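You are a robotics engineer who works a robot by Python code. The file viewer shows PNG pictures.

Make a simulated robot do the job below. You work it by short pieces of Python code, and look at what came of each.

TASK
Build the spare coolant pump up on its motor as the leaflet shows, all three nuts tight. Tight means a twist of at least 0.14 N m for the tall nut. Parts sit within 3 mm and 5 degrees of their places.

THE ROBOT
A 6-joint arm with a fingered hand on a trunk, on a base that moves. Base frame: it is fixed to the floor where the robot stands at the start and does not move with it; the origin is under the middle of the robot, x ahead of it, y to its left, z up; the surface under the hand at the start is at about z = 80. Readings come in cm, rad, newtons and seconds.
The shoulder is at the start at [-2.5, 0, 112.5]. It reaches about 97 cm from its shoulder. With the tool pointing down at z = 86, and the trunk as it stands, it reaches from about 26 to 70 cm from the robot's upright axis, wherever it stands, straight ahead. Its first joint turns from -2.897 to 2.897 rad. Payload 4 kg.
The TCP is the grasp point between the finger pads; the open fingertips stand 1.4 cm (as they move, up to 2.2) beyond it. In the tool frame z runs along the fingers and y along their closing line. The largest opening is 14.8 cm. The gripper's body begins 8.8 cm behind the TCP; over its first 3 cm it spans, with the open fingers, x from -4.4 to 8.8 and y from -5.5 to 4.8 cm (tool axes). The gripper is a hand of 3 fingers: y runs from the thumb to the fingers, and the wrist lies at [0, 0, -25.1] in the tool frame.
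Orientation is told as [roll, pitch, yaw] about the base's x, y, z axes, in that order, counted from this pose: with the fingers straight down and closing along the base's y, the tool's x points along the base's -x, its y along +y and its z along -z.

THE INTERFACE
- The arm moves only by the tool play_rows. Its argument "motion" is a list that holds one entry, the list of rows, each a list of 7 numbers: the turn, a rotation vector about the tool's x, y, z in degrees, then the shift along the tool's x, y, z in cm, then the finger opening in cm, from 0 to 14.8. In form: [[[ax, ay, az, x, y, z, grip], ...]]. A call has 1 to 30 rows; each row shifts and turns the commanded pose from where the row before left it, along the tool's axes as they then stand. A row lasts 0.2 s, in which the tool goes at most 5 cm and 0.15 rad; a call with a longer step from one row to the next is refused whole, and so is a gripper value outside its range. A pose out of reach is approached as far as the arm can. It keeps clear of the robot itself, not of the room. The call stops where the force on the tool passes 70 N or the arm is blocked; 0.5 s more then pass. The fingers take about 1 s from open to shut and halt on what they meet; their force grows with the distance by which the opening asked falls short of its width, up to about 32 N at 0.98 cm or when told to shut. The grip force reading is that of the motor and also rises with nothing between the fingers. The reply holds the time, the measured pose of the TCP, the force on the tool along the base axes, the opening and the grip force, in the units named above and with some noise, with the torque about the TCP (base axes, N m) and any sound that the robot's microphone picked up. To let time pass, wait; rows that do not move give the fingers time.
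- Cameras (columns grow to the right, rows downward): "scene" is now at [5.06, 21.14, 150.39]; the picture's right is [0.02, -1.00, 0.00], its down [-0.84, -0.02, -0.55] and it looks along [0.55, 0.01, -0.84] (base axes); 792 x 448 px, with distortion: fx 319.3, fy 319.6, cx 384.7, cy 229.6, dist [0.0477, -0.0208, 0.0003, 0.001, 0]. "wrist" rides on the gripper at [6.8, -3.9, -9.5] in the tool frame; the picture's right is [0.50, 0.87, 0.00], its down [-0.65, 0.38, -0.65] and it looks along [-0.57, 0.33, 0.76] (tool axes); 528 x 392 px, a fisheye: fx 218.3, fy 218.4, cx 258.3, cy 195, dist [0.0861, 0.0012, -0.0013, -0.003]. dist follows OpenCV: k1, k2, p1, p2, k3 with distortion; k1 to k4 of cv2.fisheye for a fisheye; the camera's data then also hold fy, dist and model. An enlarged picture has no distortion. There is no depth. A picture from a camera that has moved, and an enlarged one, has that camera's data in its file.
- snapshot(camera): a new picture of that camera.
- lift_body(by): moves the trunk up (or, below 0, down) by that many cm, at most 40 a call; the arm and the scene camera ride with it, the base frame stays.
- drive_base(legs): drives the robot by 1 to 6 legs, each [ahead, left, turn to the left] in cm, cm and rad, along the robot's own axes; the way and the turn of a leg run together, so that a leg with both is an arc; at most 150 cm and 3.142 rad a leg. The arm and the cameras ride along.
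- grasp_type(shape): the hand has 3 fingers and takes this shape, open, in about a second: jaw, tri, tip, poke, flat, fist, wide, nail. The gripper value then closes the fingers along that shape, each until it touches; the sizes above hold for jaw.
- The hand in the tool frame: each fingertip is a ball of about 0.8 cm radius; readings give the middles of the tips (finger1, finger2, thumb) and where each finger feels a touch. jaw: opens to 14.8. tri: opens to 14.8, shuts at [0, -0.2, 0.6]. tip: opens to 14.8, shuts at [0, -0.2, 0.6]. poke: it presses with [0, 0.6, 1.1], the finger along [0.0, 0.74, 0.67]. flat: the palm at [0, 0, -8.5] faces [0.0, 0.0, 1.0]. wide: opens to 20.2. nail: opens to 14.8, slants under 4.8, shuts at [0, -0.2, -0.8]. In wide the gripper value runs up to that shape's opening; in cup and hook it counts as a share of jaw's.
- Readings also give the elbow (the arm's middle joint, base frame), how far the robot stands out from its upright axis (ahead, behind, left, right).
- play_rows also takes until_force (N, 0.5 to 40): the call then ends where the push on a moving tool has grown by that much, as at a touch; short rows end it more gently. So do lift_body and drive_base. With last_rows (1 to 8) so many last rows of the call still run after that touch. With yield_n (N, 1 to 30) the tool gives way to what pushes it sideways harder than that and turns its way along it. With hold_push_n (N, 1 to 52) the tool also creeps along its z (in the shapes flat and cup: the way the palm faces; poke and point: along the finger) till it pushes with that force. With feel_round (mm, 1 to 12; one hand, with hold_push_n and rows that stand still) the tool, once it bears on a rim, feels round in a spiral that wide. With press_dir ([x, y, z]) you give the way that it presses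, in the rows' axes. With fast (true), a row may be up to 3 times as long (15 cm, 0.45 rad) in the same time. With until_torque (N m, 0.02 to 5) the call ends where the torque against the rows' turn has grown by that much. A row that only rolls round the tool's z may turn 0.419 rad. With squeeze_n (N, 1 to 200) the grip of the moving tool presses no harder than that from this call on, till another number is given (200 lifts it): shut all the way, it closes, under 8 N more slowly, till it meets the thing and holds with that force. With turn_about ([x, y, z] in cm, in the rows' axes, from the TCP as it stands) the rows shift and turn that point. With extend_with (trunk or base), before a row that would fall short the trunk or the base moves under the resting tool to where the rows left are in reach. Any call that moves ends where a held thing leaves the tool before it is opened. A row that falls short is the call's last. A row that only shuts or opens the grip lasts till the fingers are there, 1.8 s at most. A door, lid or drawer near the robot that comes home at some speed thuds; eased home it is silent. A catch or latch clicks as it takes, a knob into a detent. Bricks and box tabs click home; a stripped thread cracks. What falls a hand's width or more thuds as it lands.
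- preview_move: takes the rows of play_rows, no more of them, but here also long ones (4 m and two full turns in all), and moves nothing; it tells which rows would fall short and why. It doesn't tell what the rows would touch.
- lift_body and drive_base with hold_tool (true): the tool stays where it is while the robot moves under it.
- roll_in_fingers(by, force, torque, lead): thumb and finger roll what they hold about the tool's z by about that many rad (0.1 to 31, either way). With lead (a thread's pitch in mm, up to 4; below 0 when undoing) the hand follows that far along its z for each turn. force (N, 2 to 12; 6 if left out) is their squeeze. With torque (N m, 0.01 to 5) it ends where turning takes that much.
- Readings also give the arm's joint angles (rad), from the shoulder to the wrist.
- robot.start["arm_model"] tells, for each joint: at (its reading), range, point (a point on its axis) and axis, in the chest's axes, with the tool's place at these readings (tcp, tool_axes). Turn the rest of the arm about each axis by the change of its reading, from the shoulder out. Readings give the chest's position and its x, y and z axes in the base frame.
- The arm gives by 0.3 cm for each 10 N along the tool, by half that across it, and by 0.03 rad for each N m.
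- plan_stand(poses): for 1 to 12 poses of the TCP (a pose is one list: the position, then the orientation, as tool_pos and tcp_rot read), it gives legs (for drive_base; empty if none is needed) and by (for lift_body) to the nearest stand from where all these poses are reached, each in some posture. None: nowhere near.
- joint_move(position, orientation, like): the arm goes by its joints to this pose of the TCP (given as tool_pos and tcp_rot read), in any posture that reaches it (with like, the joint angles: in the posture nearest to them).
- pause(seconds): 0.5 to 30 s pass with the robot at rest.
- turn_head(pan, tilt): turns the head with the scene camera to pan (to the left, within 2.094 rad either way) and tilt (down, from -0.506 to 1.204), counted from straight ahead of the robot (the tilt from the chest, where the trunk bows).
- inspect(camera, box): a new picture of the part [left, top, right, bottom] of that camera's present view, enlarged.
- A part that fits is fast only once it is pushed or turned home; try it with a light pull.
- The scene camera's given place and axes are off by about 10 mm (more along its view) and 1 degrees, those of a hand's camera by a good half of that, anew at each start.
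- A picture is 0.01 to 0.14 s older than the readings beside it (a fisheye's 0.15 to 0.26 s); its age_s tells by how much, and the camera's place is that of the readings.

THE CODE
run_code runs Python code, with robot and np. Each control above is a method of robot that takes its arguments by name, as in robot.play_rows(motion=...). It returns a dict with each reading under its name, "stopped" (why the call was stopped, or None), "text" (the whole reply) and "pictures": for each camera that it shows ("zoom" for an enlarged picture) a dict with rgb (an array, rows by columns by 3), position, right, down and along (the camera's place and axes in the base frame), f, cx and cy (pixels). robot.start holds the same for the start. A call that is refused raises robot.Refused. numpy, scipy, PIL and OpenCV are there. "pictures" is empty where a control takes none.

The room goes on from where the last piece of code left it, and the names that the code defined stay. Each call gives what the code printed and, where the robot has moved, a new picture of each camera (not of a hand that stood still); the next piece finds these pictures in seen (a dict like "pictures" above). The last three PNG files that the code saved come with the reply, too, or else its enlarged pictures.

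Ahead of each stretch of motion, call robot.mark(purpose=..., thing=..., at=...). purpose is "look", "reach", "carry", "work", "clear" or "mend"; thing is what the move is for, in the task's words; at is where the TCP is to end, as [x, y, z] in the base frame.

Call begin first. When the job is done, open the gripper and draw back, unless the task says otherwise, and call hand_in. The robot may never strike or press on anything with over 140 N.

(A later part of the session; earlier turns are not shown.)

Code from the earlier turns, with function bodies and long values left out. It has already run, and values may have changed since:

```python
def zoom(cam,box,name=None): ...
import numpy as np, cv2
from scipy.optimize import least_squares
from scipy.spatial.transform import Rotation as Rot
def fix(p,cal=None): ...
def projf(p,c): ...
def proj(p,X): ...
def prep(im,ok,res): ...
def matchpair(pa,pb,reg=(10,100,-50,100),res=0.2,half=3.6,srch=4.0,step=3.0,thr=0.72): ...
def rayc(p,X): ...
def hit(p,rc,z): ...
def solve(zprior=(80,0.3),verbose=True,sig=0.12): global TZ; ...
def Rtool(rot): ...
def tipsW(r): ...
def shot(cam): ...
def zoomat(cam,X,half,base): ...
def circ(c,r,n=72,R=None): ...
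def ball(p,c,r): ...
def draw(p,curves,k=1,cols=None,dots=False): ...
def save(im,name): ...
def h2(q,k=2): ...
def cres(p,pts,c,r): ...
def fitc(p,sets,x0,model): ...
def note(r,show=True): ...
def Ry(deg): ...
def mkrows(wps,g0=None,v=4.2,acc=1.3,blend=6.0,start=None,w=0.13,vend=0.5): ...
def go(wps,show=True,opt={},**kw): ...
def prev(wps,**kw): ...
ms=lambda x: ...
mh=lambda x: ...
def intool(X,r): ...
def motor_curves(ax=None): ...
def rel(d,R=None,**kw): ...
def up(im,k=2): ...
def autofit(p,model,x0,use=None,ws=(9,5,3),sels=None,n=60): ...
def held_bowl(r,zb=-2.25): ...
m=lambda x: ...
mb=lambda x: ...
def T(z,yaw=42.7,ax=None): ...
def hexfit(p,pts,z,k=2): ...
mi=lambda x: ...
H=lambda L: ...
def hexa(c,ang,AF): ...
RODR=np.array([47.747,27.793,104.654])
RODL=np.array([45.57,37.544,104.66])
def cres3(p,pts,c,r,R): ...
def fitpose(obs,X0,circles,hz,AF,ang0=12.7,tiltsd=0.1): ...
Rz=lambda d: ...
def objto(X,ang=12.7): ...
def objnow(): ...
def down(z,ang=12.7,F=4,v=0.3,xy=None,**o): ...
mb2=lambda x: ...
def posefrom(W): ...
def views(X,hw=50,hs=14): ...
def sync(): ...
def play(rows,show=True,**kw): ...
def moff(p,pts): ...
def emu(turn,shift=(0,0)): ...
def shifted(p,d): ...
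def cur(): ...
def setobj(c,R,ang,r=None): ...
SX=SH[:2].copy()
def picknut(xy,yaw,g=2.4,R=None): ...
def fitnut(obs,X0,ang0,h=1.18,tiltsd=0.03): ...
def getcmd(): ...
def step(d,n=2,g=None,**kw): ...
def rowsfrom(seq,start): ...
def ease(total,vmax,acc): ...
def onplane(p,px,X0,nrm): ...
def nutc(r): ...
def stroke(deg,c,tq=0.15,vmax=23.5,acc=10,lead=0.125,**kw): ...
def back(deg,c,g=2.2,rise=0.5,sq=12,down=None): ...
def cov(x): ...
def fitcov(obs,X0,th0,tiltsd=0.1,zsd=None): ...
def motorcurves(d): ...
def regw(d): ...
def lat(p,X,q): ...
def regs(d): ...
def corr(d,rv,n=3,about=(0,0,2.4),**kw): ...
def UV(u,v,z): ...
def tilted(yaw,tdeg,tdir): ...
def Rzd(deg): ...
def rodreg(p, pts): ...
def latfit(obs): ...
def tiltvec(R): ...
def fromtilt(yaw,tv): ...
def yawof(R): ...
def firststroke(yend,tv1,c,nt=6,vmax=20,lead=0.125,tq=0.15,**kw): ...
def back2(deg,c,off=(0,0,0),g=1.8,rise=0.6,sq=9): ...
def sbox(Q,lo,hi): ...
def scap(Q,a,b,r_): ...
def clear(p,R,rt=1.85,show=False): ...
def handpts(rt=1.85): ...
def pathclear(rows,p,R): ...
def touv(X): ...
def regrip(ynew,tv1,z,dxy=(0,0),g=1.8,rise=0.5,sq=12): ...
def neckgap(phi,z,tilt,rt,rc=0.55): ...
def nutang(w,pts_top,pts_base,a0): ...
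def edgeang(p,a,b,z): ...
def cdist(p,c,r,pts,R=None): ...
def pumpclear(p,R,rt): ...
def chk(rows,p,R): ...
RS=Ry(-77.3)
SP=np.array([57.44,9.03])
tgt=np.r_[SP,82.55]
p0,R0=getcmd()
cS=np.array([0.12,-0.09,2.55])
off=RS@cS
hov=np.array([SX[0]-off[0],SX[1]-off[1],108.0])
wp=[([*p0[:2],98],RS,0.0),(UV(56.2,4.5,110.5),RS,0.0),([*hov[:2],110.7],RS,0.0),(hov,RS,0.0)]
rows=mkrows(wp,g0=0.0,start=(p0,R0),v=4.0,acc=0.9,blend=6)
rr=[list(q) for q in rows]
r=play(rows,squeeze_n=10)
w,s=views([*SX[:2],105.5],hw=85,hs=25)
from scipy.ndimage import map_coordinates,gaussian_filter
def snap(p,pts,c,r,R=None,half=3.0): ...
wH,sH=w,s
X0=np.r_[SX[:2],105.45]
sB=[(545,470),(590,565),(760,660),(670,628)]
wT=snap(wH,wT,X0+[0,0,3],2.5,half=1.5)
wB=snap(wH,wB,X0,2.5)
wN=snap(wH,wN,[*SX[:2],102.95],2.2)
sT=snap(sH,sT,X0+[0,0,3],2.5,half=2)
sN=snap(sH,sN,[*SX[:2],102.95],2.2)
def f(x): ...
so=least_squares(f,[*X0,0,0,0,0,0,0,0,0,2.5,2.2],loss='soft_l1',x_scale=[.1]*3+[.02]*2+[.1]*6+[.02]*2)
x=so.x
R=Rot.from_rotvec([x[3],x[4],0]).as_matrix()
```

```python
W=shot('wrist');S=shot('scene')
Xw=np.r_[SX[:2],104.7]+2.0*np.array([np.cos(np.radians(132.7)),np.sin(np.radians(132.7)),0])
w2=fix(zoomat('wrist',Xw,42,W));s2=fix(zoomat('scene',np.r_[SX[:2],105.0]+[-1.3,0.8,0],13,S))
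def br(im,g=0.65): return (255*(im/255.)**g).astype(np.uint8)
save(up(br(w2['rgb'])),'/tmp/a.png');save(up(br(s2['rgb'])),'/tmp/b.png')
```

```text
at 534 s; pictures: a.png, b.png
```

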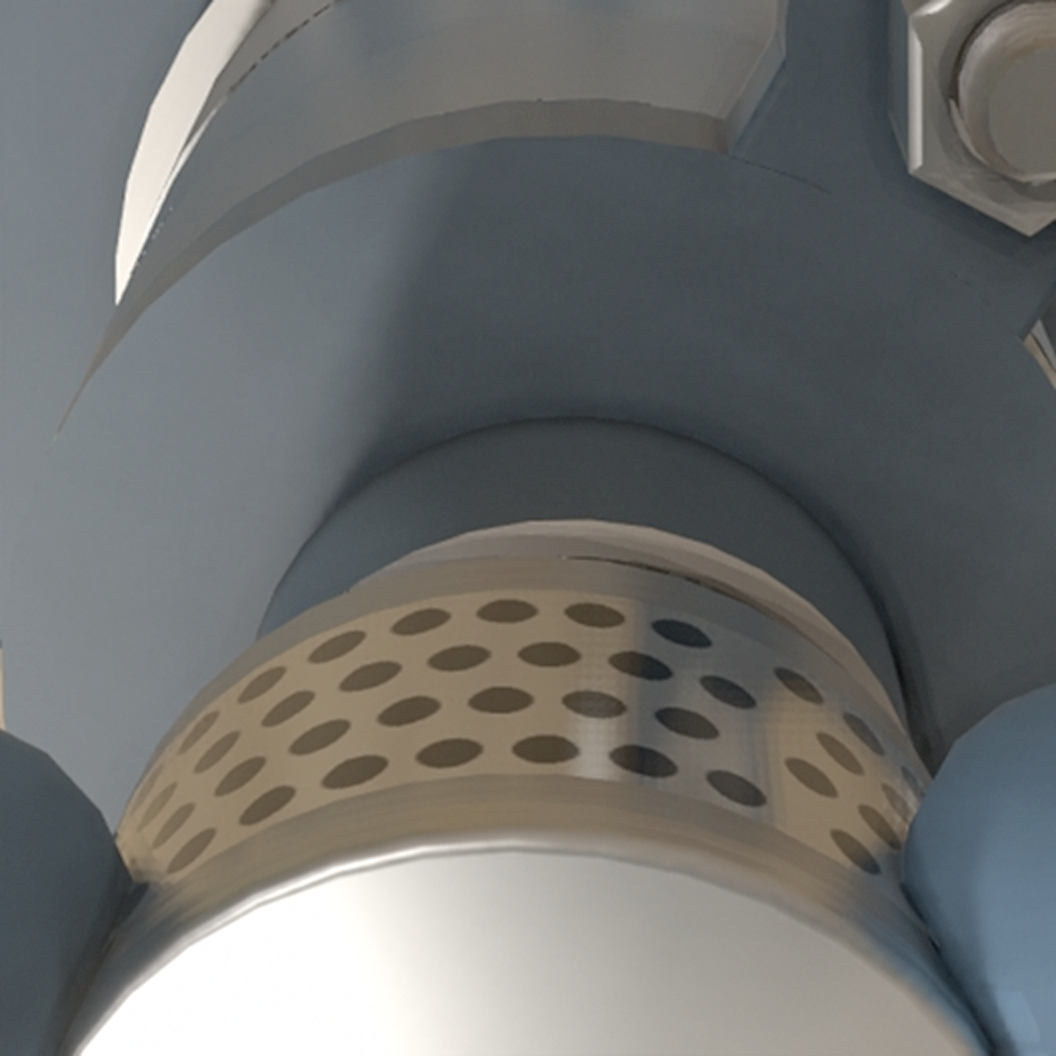

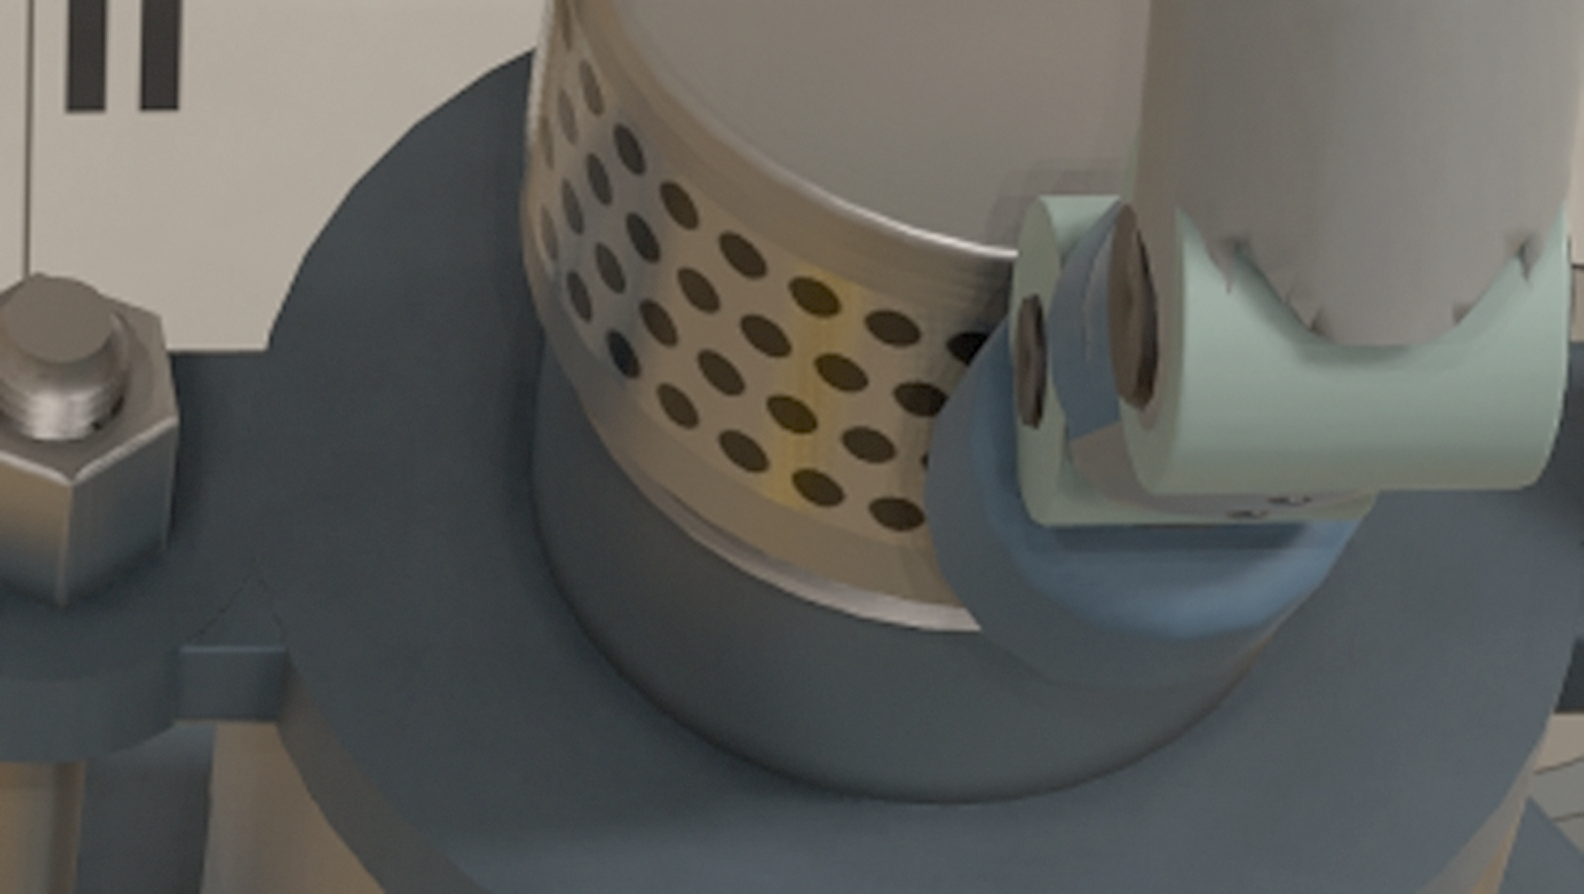

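```python
print(np.array(w2['position'])-wH['position'],np.array(s2['position'])-sH['position'])
w2N=[(560,417),(340,500),(280,580),(450,436),(700,440),(800,503),(880,605),(900,680)]
w2C=[(565,519),(450,540),(680,535),(780,582),(850,645),(895,710)]
w2B=[(530,556),(620,562),(720,586),(800,632),(350,590),(260,640),(180,712),(430,565),(120,830)]
w2P=[(580,136),(720,152),(400,159),(250,225),(130,330),(1025,345)]
s2N=[(533,470),(950,803),(640,680),(560,570),(780,772),(1110,770),(1230,685)]
s2C=[(960,630),(850,614),(750,570),(680,522)]
s2B=[(940,603),(850,586),(760,552),(660,487),(575,385),(540,305),(522,190)]
s2P=[(530,48),(415,122),(340,205),(270,340),(300,690),(370,790),(1540,745),(1490,815)]
def f(x):
    R=Rot.from_rotvec([x[3],x[4],0]).as_matrix();dw,ds=x[5:8],x[8:11];N=np.r_[SX[:2],102.95];C=np.r_[SX[:2],x[13]];res=[];rs=x[11]
    res+=cdist(wH,x[:3]+dw+R[:,2]*x[15],rs,wT,R)+[.5*v for v in cdist(w2,x[:3]+dw,rs,w2B,R)+cdist(w2,N+dw,x[12],w2N)+cdist(w2,C+dw,x[12],w2C)+cdist(w2,N+dw,x[14],w2P)]
    res+=cdist(sH,x[:3]+ds+R[:,2]*x[15],rs,sT,R)+[.5*v for v in cdist(s2,x[:3]+ds,rs,s2B,R)+cdist(s2,N+ds,x[12],s2N)+cdist(s2,C+ds,x[12],s2C)+cdist(s2,N+ds,x[14],s2P)]
    res+=list(0.5*(proj(wH,np.array(RODL)+dw)[0]-h2((772,152))))+list(0.5*(proj(sH,np.array(RODL)+ds)[0]-h2((272,498))))+list(0.5*(proj(sH,np.array(RODR)+ds)[0]-h2((1298,481))))
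    return res+list(x[5:11]/0.3)+[(x[11]-2.5)/0.03,(x[12]-2.2)/0.02,(x[13]-104.6)/0.05,(x[15]-3)/0.05]
so=least_squares(f,[*X0,0,0,0,0,0,0,0,0,2.5,2.2,104.6,3.75,3.0],loss='soft_l1',x_scale=[.1]*3+[.02]*2+[.1]*6+[.02]*5);x=so.x
print('bottom-SX',x[:2]-np.array(SX[:2]),'z',x[2],'tilt',np.degrees(x[3:5]),'dw',x[5:8],'ds',x[8:11],x[11:]);print(np.round(so.fun,1))
R=Rot.from_rotvec([x[3],x[4],0]).as_matrix();xS=x.copy()
for p,d,n in ((wH,x[5:8],'a'),(sH,x[8:11],'b')):
    save(draw(p,[circ(x[:3]+d,x[11],R=R),circ(x[:3]+d+R[:,2]*x[15],x[11],R=R),circ(np.r_[SX[:2],102.95]+d,x[12]),circ(np.r_[SX[:2],x[13]]+d,x[12]),circ(RODL+d,.25),circ(RODR+d,.25),circ(np.r_[SX[:2],102.95]+d,x[14])],k=2,cols=[(0,255,0)]*2+[(255,255,0)]*5),f'/tmp/{n}.png')
```

```text
[0. 0. 0.] [0. 0. 0.]
bottom-SX [-0.061 -0.165] z 105.35658509832665 tilt [ 0.555 -0.146] dw [0.075 0.146 0.26 ] ds [0.015 0.03  0.022] [  2.496   2.201 104.611   3.78    3.038]
[-1.2 -0.6 -0.4  0.2 -0.8  0.1  0.4 -0.6 -0.6 -3.7 -0.1 -1.3 -2.2 -1.9 -0.7 -1.4 -1.4 -0.9  0.5 -1.6  1.1  1.2  1.  -0.7  1.4  1.5  0.7  0.9 -0.3  2.8  1.8
  2.6  1.8  0.6  0.   0.3  1.   0.2 -0.1 -1.4 -0.2  0.1  2.6  3.9  2.3  4.2  0.6 -0.3  0.1  1.2  2.1  2.6  2.2  1.9  3.3 -3.5 -1.2 -4.8 -5.  -2.4 -0.9 -0.5
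 -0.4 -0.5 -1.9 -2.5 -0.2 -0.4 -1.5 -2.   0.1  0.   3.1  1.6  4.2  1.1 -1.  -0.6 -1.2  0.1  0.3  0.5  0.9  0.   0.1  0.1 -0.1  0.   0.2  0.8]
at 534 s; pictures: a.png, b.png
```

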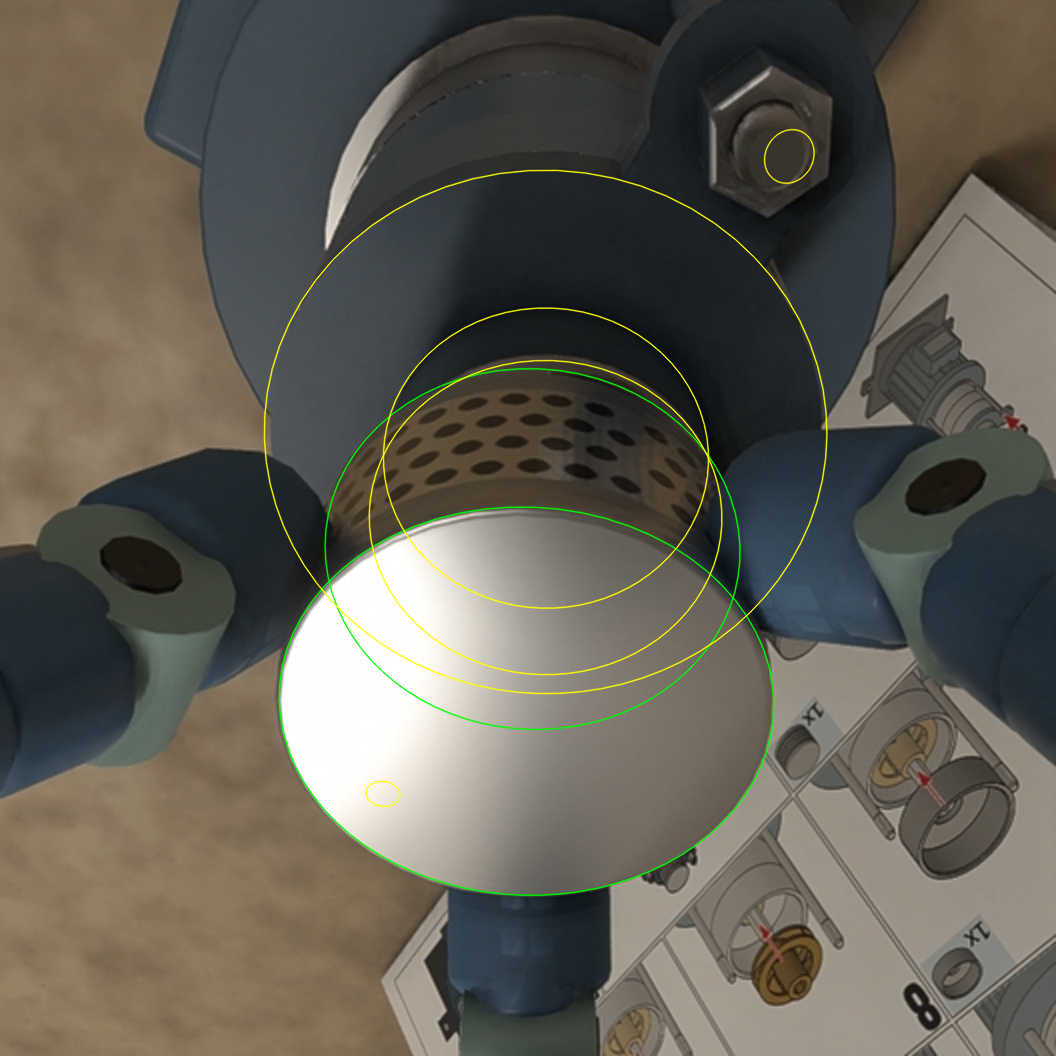

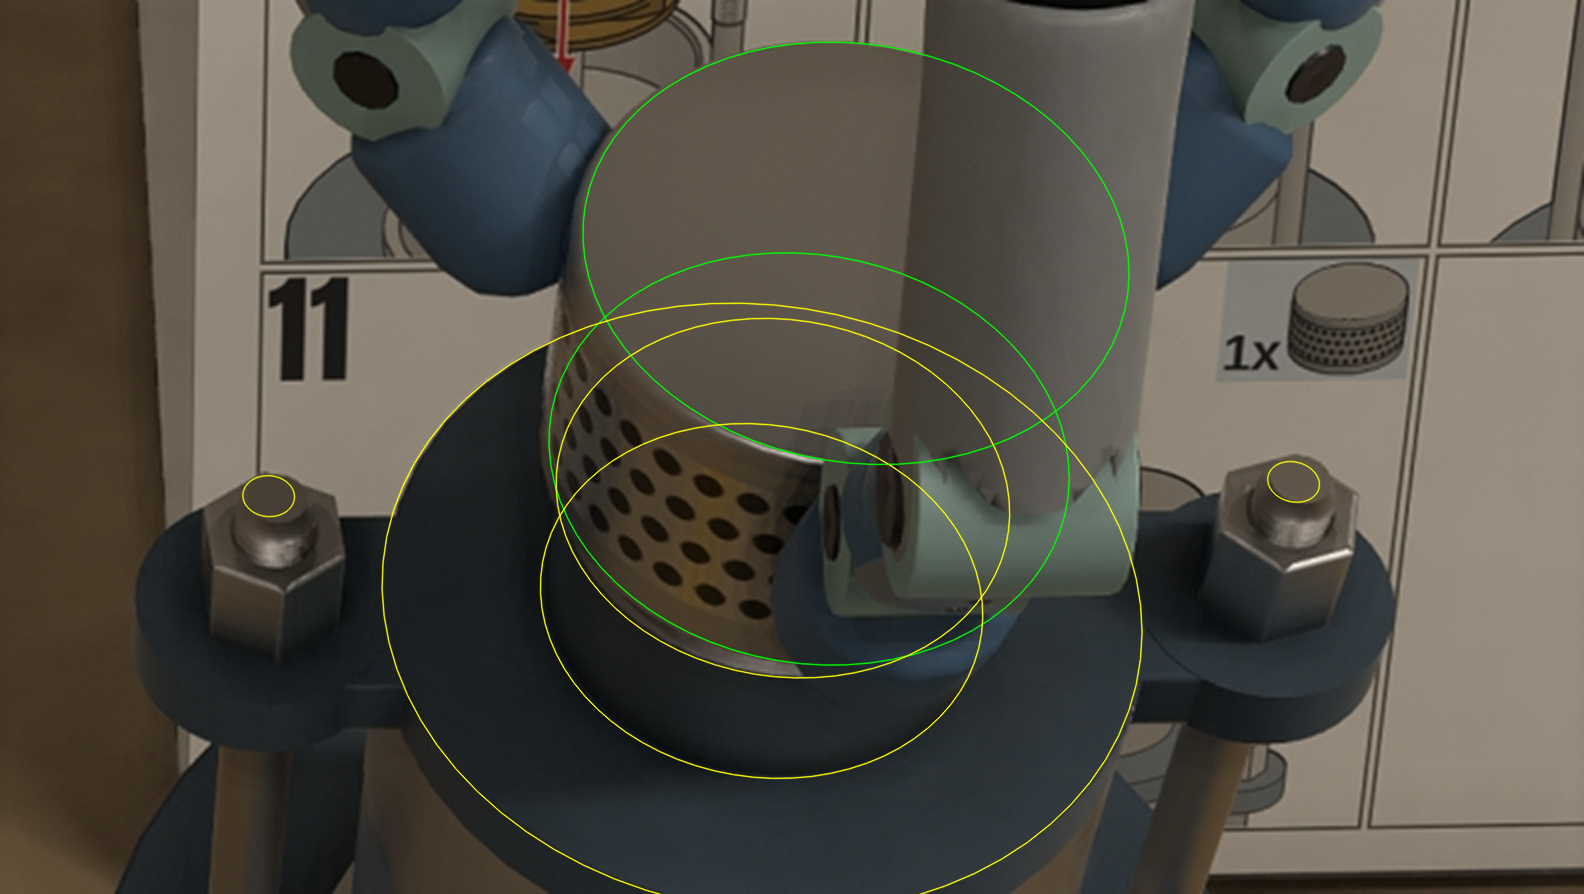

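```python
p0,R0=getcmd()
a=p0+[0.05,0.14,-0.2]
seq=[(a,R0,0.0),(a+[0,0,-0.2],R0,0.0)]+[(a+[0,0,-0.2-0.25*k],R0,0.0) for k in range(1,10)]
r=play(rowsfrom(seq,(p0,R0)),until_force=6,squeeze_n=14)
print(r['stopped'],nutc(r))
w,s=views([*SX[:2],104.5],hw=85,hs=25)
save(up(br(w['rgb'])),'/tmp/a.png');save(up(br(s['rgb'])),'/tmp/b.png')
```

```text
cmd [ 46.764  32.547 108.02 ] [-0.    -0.    -1.349] meas-cmd [-0.148 -0.161 -0.018] rms 0.026
t: 536.8 | tool_pos: [46.71, 32.71, 105.62] | tcp_rot: [-0.003, 0.003, -1.347] | ft_force: [-0.4, -1.9, 0.7] | torque: [0.0, 0.01, -0.02] | opening: 4.67 | finger_force: 13.9 | fingertips: [[2.59, 1.52, 0.57], [-2.6, 1.38, 0.6], [-0.06, -3.01, 0.57]] | touch: [[2.24, 1.18, 0.51], [-2.08, 1.11, 0.49], [0.0, -2.51, 0.45]] | joint angles: [-0.031, 0.002, 0.0, 2.105, -0.002, 0.902, 0.298] | joints allow a turn about the tool's z of: [2.618, -3.316] | heard: snap | stopped in row 11: the force on the tool changed by as much as was asked; the commanded pose now lies on the row's line, as far along as the tool got
   pic pose [ 46.67   32.512 105.575] [-0.001  0.002 -1.348]
stopped in row 11: the force on the tool changed by as much as was asked; the commanded pose now lies on the row's line, as far along as the tool got (array([ 0.035, -0.025]), array([3.003, 2.942, 3.01 ]))
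settled [ 46.67   32.512 105.575] [-0.001  0.002 -1.348] zoom pose diff [0. 0. 0.]
at 537 s; pictures: scene, wrist, a.png, b.png
```

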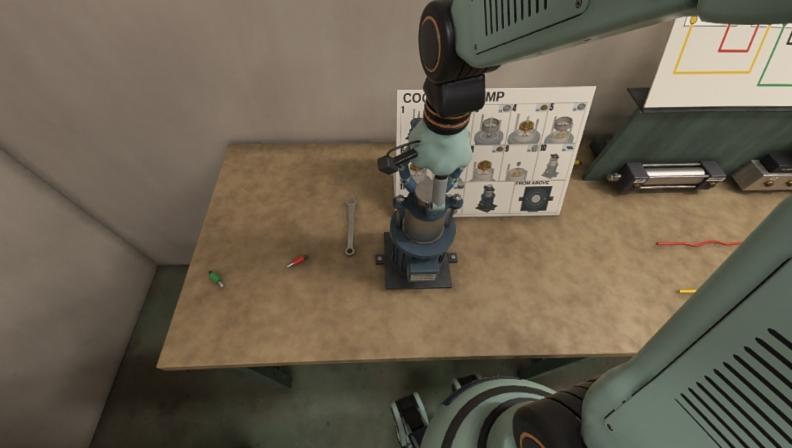

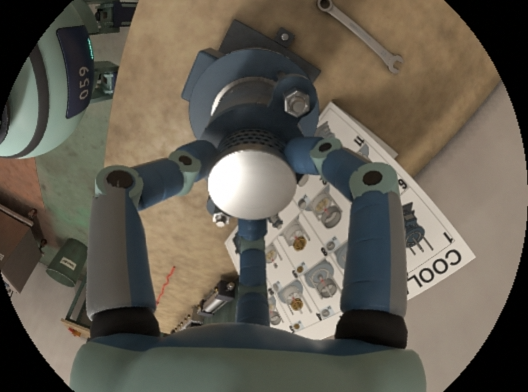

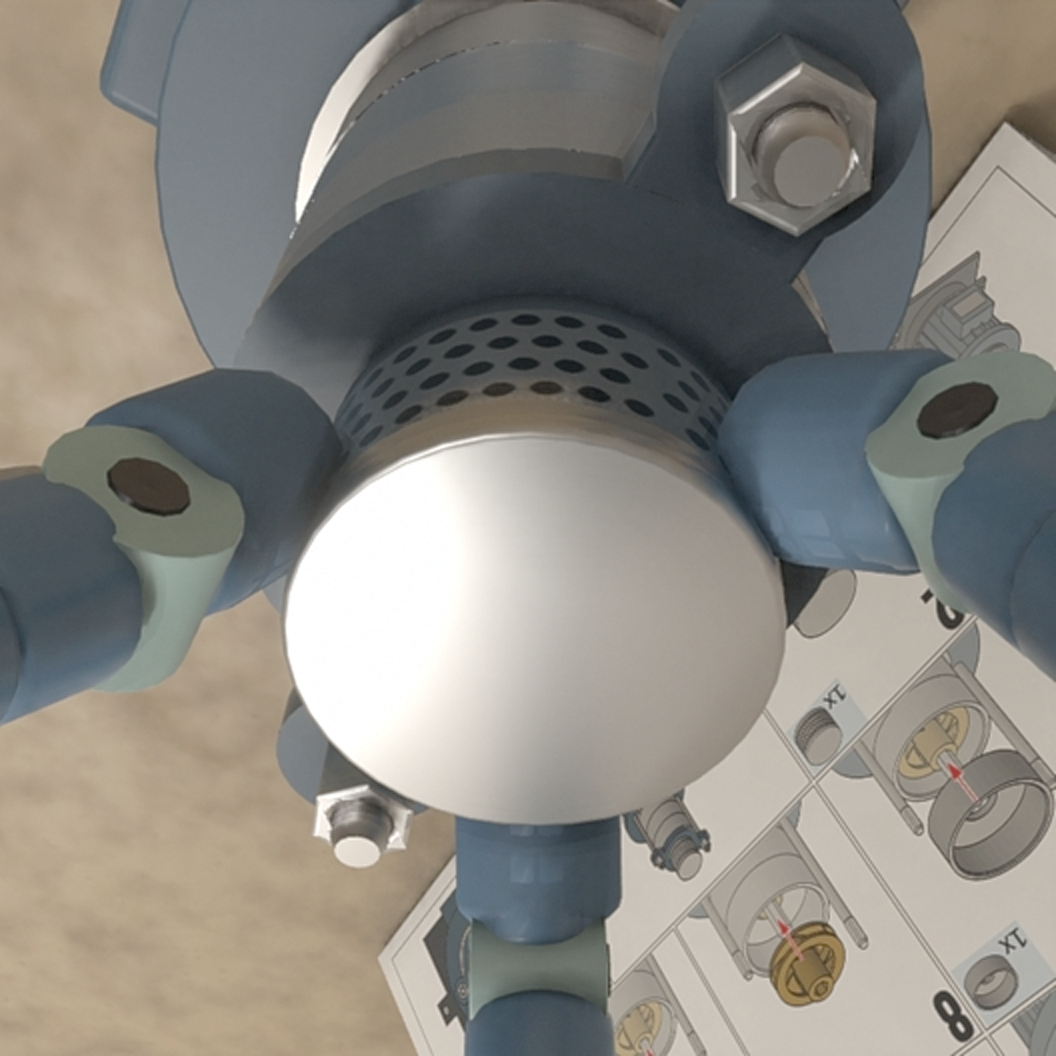

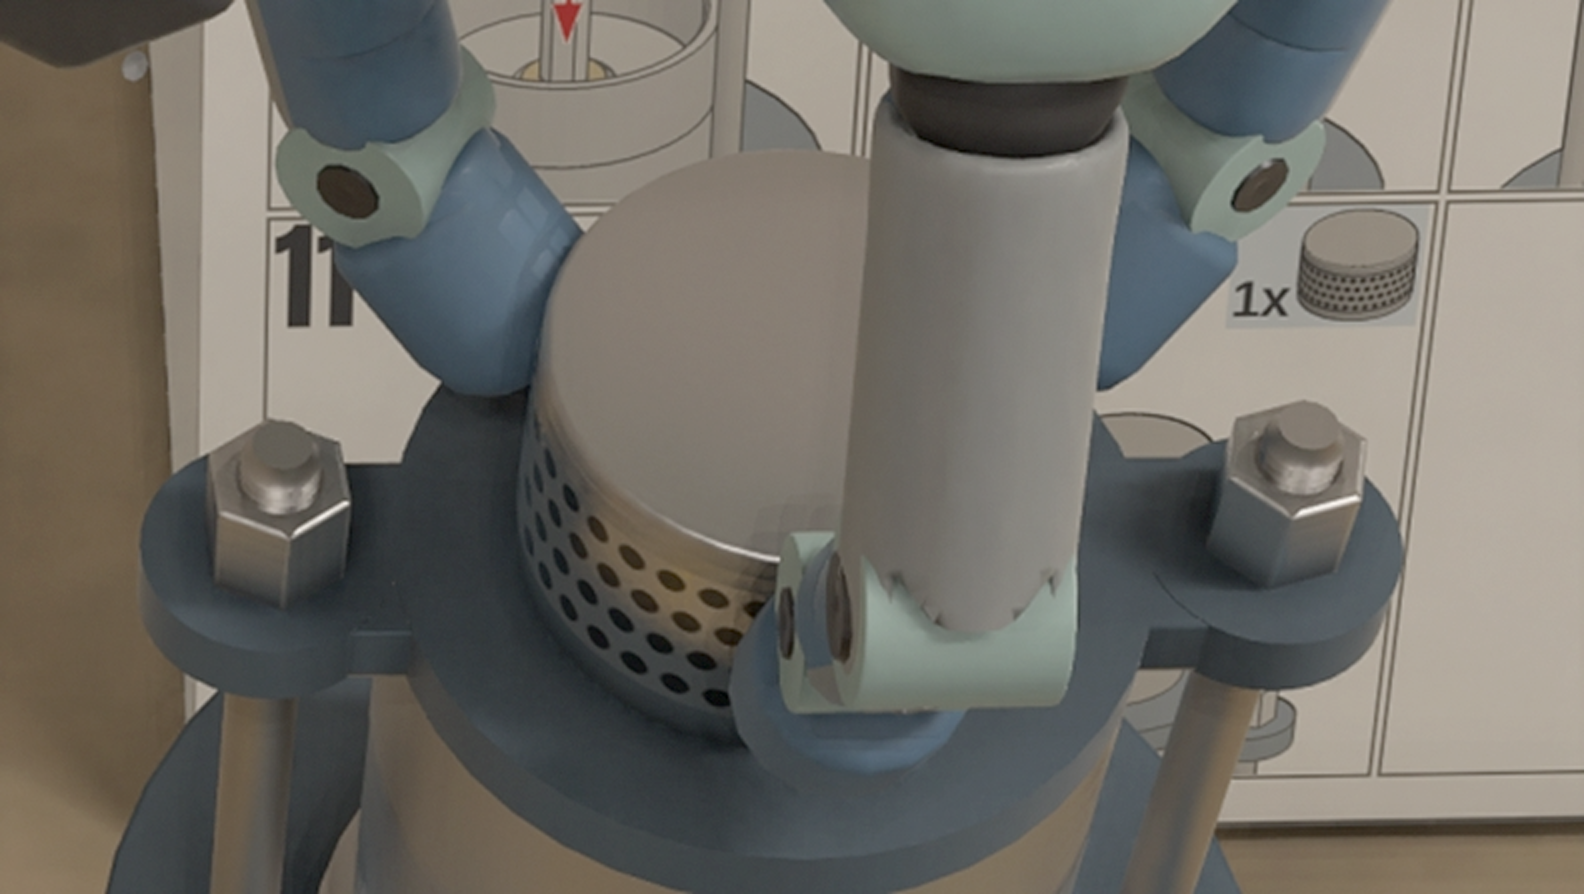

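```python
p0,R0=getcmd()
robot.mark(purpose='work',thing='strainer',at=[float(p0[0]),float(p0[1]),float(p0[2]-0.2)])
r=play([[0,0,0,0,0,0.12,0.0]]*3+[[0,0,0,0,0,0,0.0]]*2,squeeze_n=14)
wA,sA=views([*SX[:2],104.5],hw=85,hs=25)
r=play([[0,0,0,0,0,-0.2,0.0]]*2+[[0,0,0,0,0,-0.12,0.0]]+[[0,0,0,0,0,0,0.0]]*2,squeeze_n=14)
wB_,sB_=views([*SX[:2],104.5],hw=85,hs=25)
save(up(br(sA['rgb'])),'/tmp/a.png');save(up(br(sB_['rgb'])),'/tmp/b.png')
```

```text
cmd [ 46.806  32.69  105.509] [ 0.    -0.    -1.349] meas-cmd [-0.135 -0.178  0.065] rms 0.023
t: 537.9 | tool_pos: [46.8, 32.69, 105.54] | tcp_rot: [-0.003, 0.004, -1.347] | ft_force: [-2.3, -3.7, 9.7] | mean force: [-1.93, -3.88, 9.61] | torque: [0.01, 0.02, -0.02] | opening: 4.69 | finger_force: 14.2 | fingertips: [[2.59, 1.52, 0.57], [-2.48, 1.45, 0.49], [-0.06, -3.01, 0.57]] | touch: [[2.21, 1.22, 0.49], [-2.07, 1.08, 0.52], [0.05, -2.43, 0.51]] | joint angles: [-0.031, 0.005, 0.0, 2.103, -0.002, 0.901, 0.297] | joints allow a turn about the tool's z of: [2.618, -3.316]
   pic pose [ 46.582  32.471 105.509] [-0.003  0.003 -1.348]
settled [ 46.582  32.471 105.509] [-0.003  0.003 -1.348] zoom pose diff [0. 0. 0.]
t: 539.0 | tool_pos: [46.66, 32.6, 105.59] | tcp_rot: [-0.003, 0.003, -1.348] | ft_force: [-0.8, 0.1, -2.0] | mean force: [-0.06, -0.23, -2.42] | torque: [0.04, 0.0, -0.03] | opening: 4.69 | finger_force: 13.9 | fingertips: [[2.59, 1.52, 0.57], [-2.48, 1.45, 0.49], [-0.06, -3.01, 0.57]] | touch: [[2.2, 1.12, 0.49], [-2.12, 1.04, 0.52], [0.03, -2.56, 0.48]] | joint angles: [-0.03, 0.0, 0.0, 2.105, -0.002, 0.902, 0.297] | joints allow a turn about the tool's z of: [2.618, -3.316]
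   pic pose [ 46.688  32.541 105.566] [-0.003  0.004 -1.347]
settled [ 46.688  32.541 105.566] [-0.003  0.004 -1.347] zoom pose diff [0. 0. 0.]
at 539 s; pictures: scene, wrist, a.png, b.png
```

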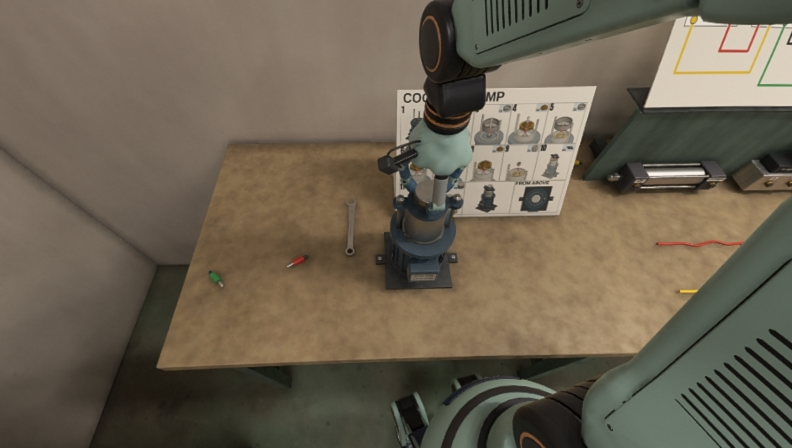

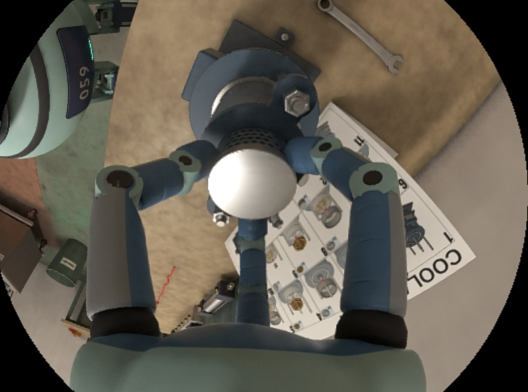

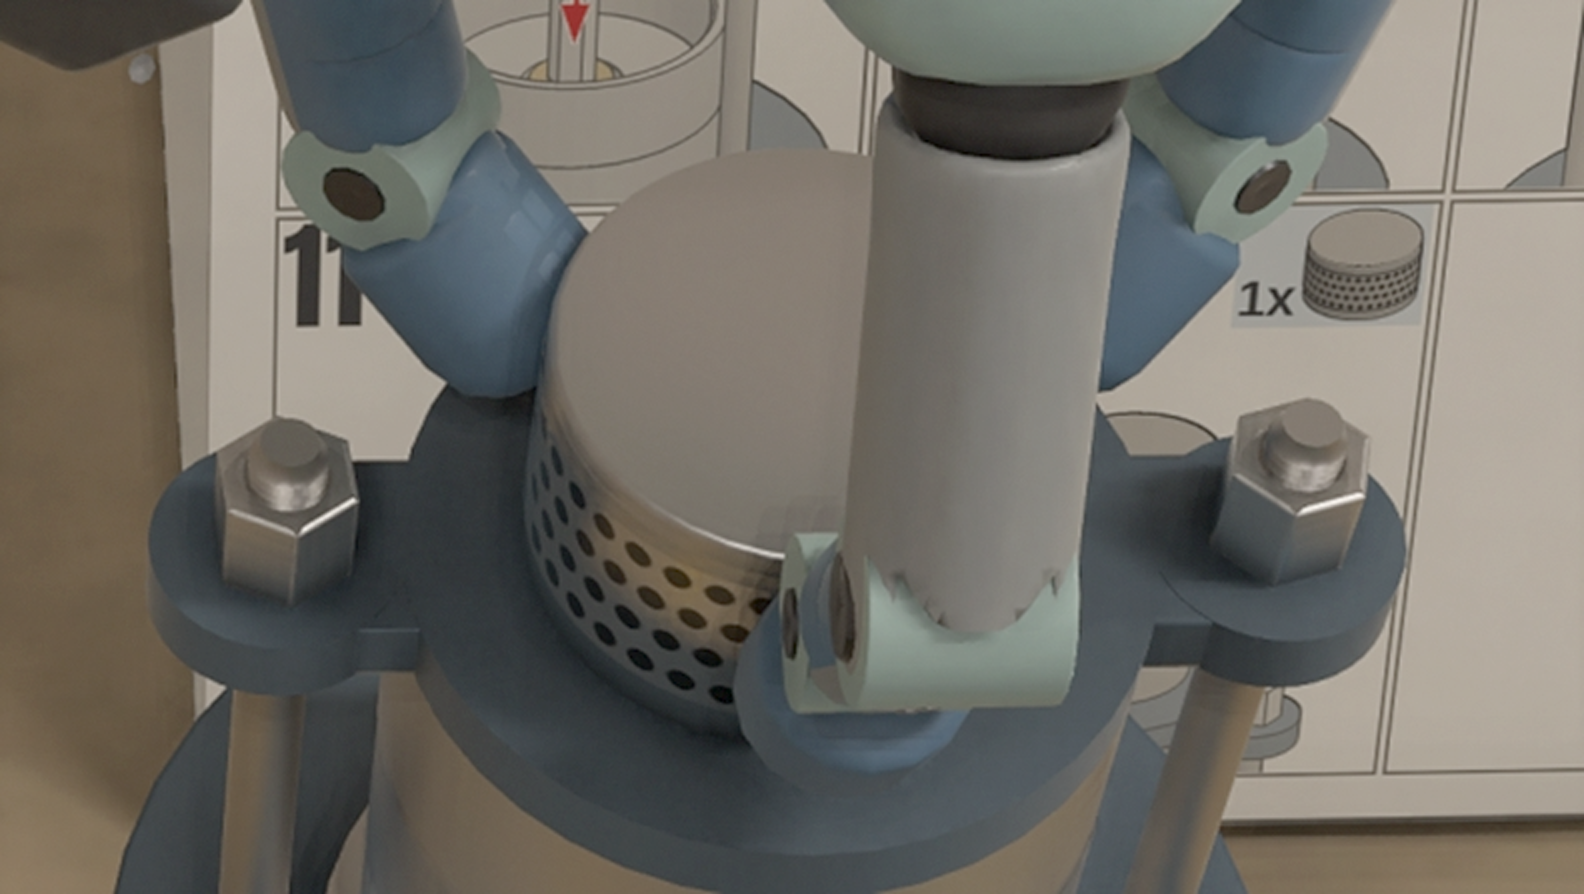

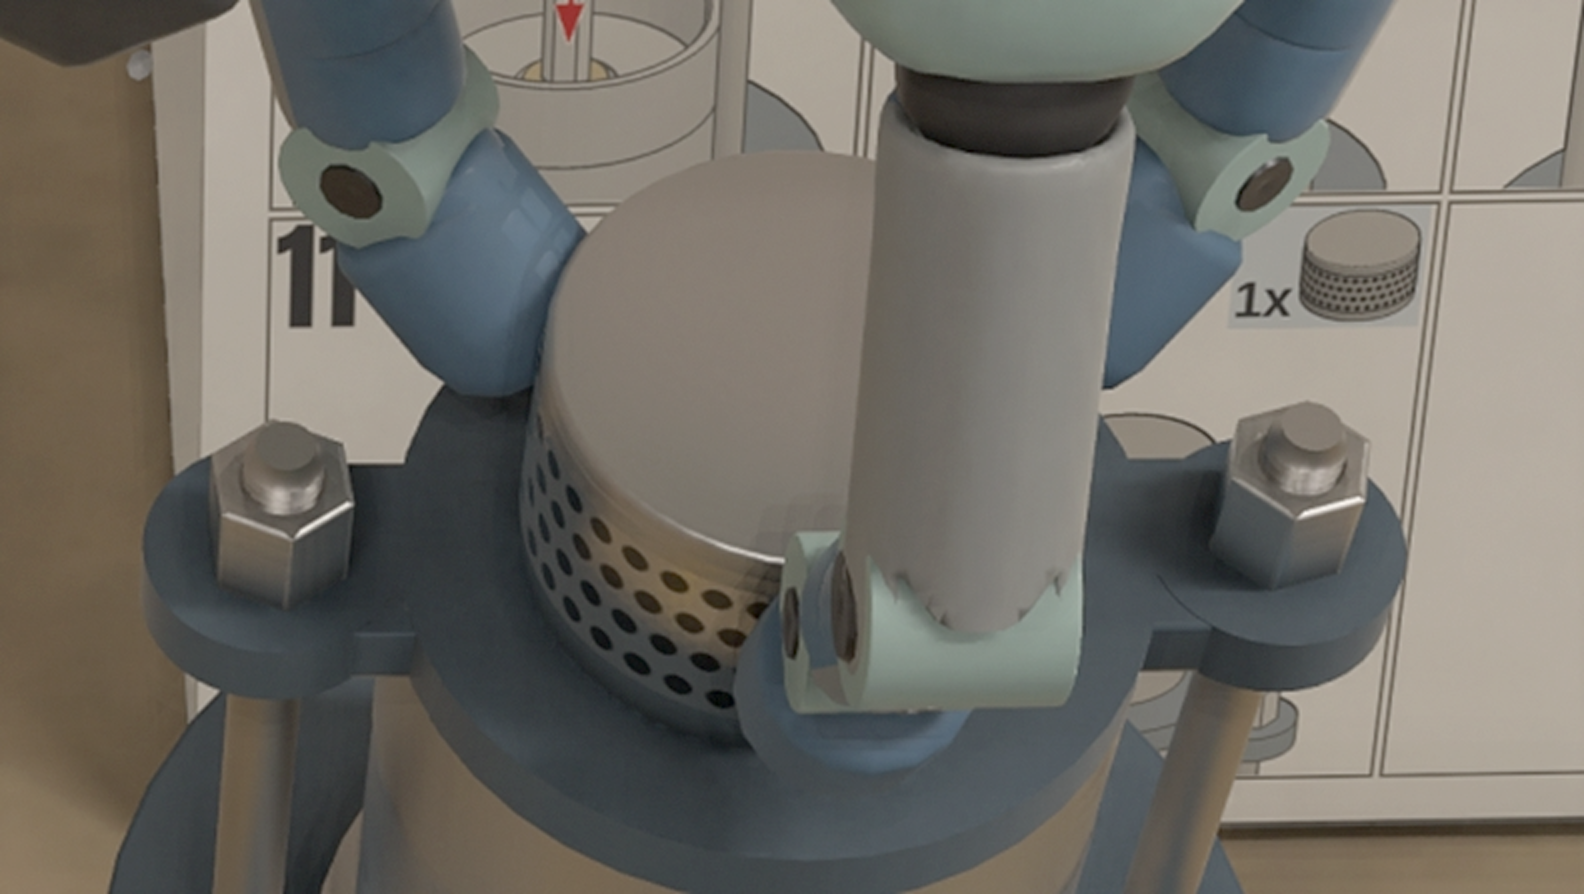

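```python
p0,R0=getcmd()
end=UV(48,36,116)
robot.mark(purpose='clear',thing='strainer',at=[float(x) for x in end])
r=play([[0,0,0,0,0,0,6.8]],show=False)
print(nutc(r),r['ft_force'])
if min(nutc(r)[1])>3.6:
    rows=mkrows([([*p0[:2],113],R0,8.0),(end,R0,12.0)],g0=6.8,start=(p0,R0),v=3.8,acc=1.0,blend=4)
    chk(rows,p0,R0)
    r=play(rows,squeeze_n=200)
    w,s=views([*SX[:2],99],hw=75,hs=42)
    save(up(br(w['rgb'],0.8)),'/tmp/a.png');save(up(br(s['rgb'],0.8)),'/tmp/b.png')
```

```text
cmd [ 46.806  32.69  105.651] [-0.    -0.    -1.349] meas-cmd [-0.118 -0.149 -0.084] rms 0.025
(array([-0.055, -0.089]), array([4.079, 4.175, 4.26 ])) [0.1, 0.3, 0.2]
[52.6, 22.2, 106.3, -77.0, 6.9, 19.7, 0.2]
[52.6, 22.2, 107.7, -77.0, 7.1, 20.4, 1.6]
[52.6, 22.3, 110.1, -77.0, 7.5, 21.4, 4.0]
[52.1, 23.6, 112.8, -77.0, 8.3, 23.0, 6.7]
[51.2, 26.5, 113.9, -77.0, 9.2, 24.1, 7.8]
[50.1, 29.6, 114.6, -77.0, 10.1, 25.1, 8.5]
[49.2, 32.4, 115.2, -77.0, 10.9, 26.1, 9.1]
[48.5, 34.4, 115.6, -77.0, 11.5, 26.7, 9.6]
[48.1, 35.6, 115.9, -77.0, 11.9, 27.2, 9.9]
[48.0, 36.0, 116.0, -77.0, 12.0, 27.4, 10.0]
t: 542.5 | tool_pos: [39.4, 45.16, 115.89] | tcp_rot: [-0.003, 0.001, -1.347] | ft_force: [0.0, 0.2, 0.2] | torque: [0.01, 0.03, -0.02] | opening: 11.83 | finger_force: 0.0 | fingertips: [[5.86, 3.32, 0.63], [-5.96, 3.4, 0.61], [-0.03, -6.8, 0.53]] | joint angles: [-0.436, -0.035, 0.0, 1.841, -0.059, 1.216, 0.719] | joints allow a turn about the tool's z of: [2.269, -3.665]
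   pic pose [ 39.408  45.036 115.938] [ 0.001  0.001 -1.348]
settled [ 39.408  45.036 115.938] [ 0.001  0.001 -1.348] zoom pose diff [0. 0. 0.]
at 543 s; pictures: scene, wrist, a.png, b.png
```

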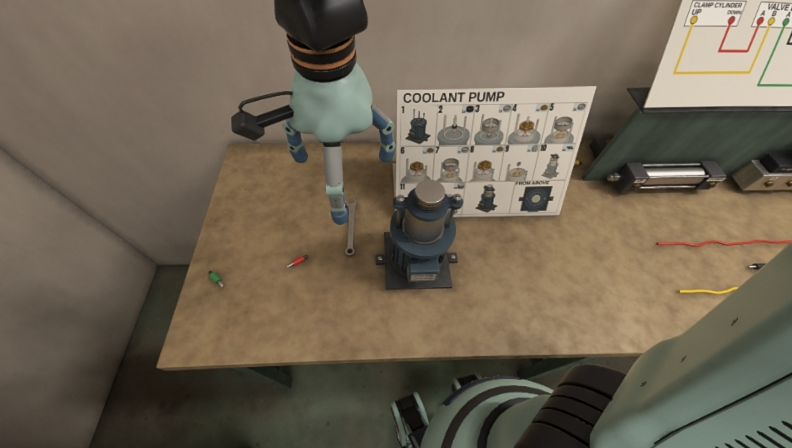

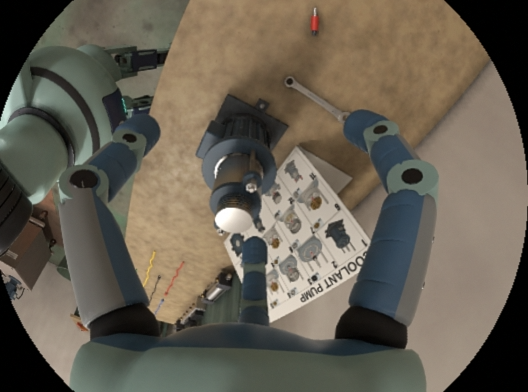

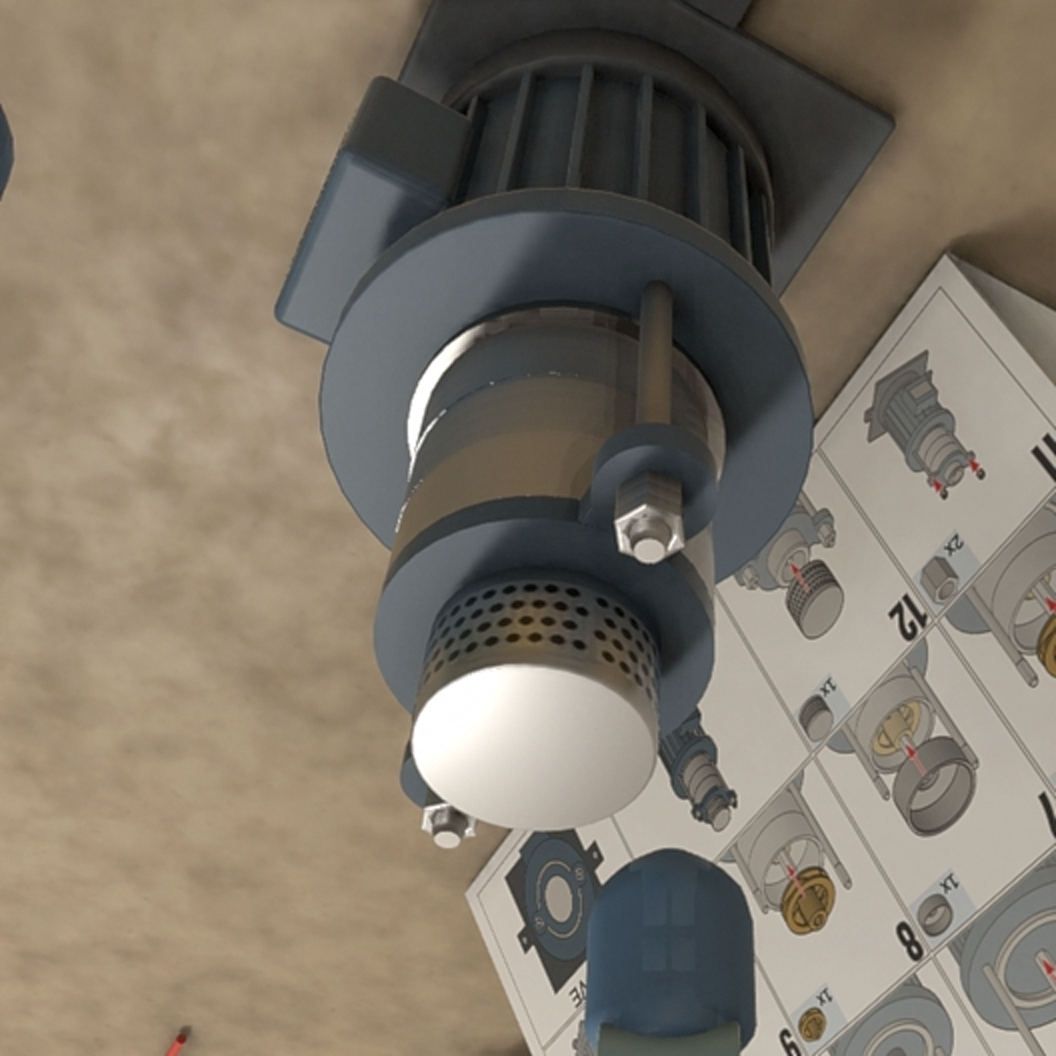

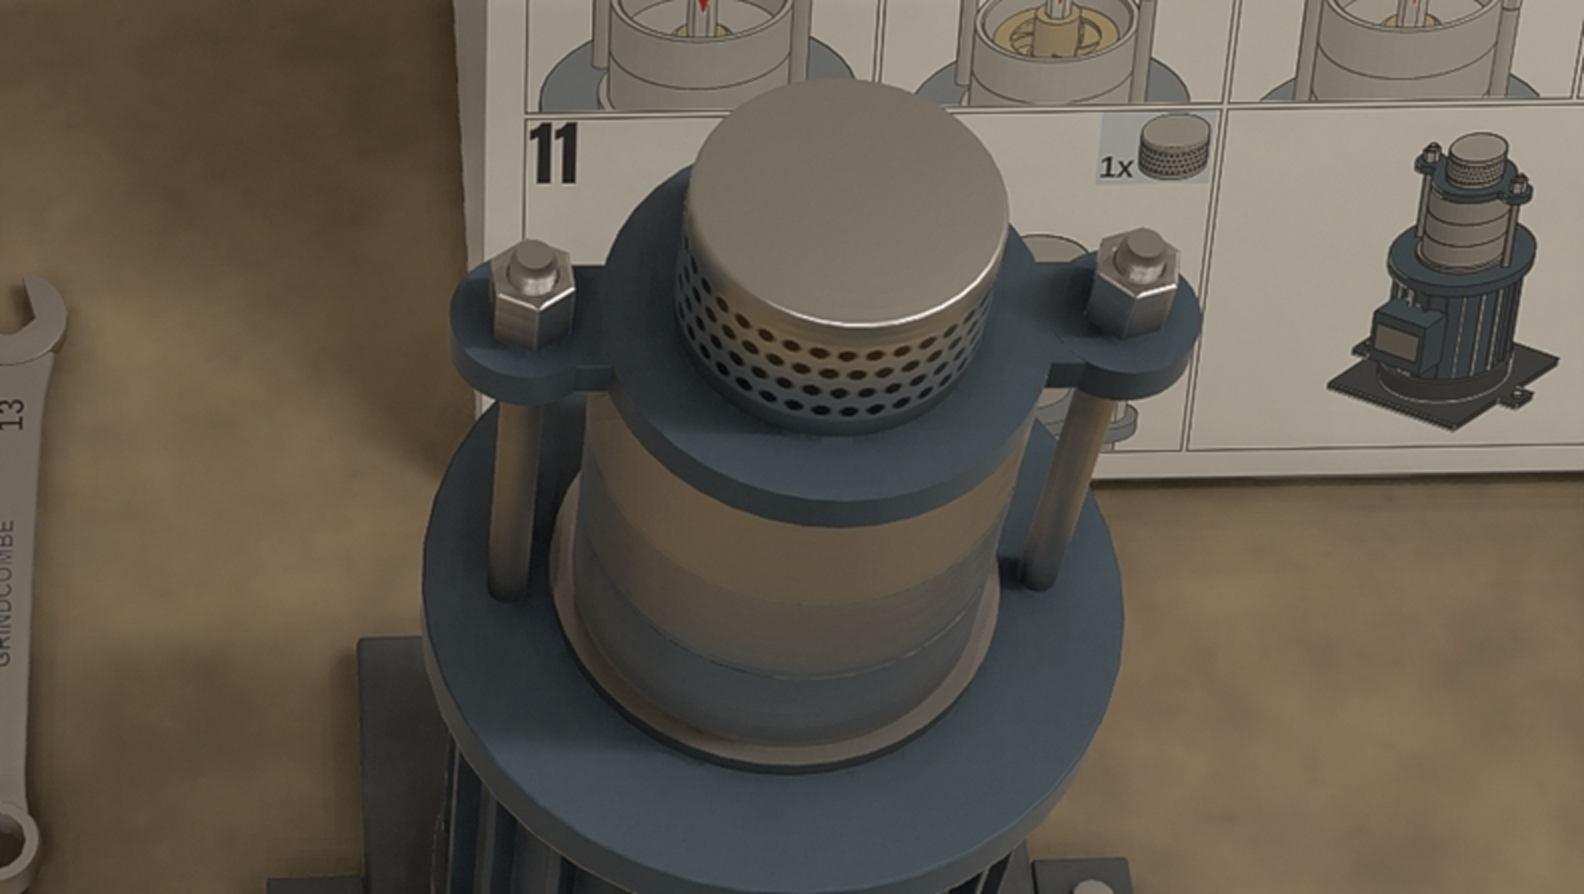

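```python
S=shot('scene');s=fix(zoomat('scene',[*SX[:2],104.5],24,S))
d=np.zeros(3)
im=draw({**s,'rgb':br(s['rgb'],0.75)},[circ([*SX[:2],102.95],2.5),circ([*SX[:2],105.97],2.5),circ([*SX[:2],102.95],3.78),circ(RODL,.25),circ(RODR,.25),hexa([*RODL[:2],104.13],20,1.31),hexa([*RODR[:2],104.13],11,1.31)],k=2,cols=[(0,255,0)]*2+[(255,255,0)]*5)
save(im,'/tmp/a.png')
z=zoom('scene',[380,85,600,220]);save(up(z['rgb']),'/tmp/b.png')
```

```text
at 543 s; pictures: a.png, b.png
```

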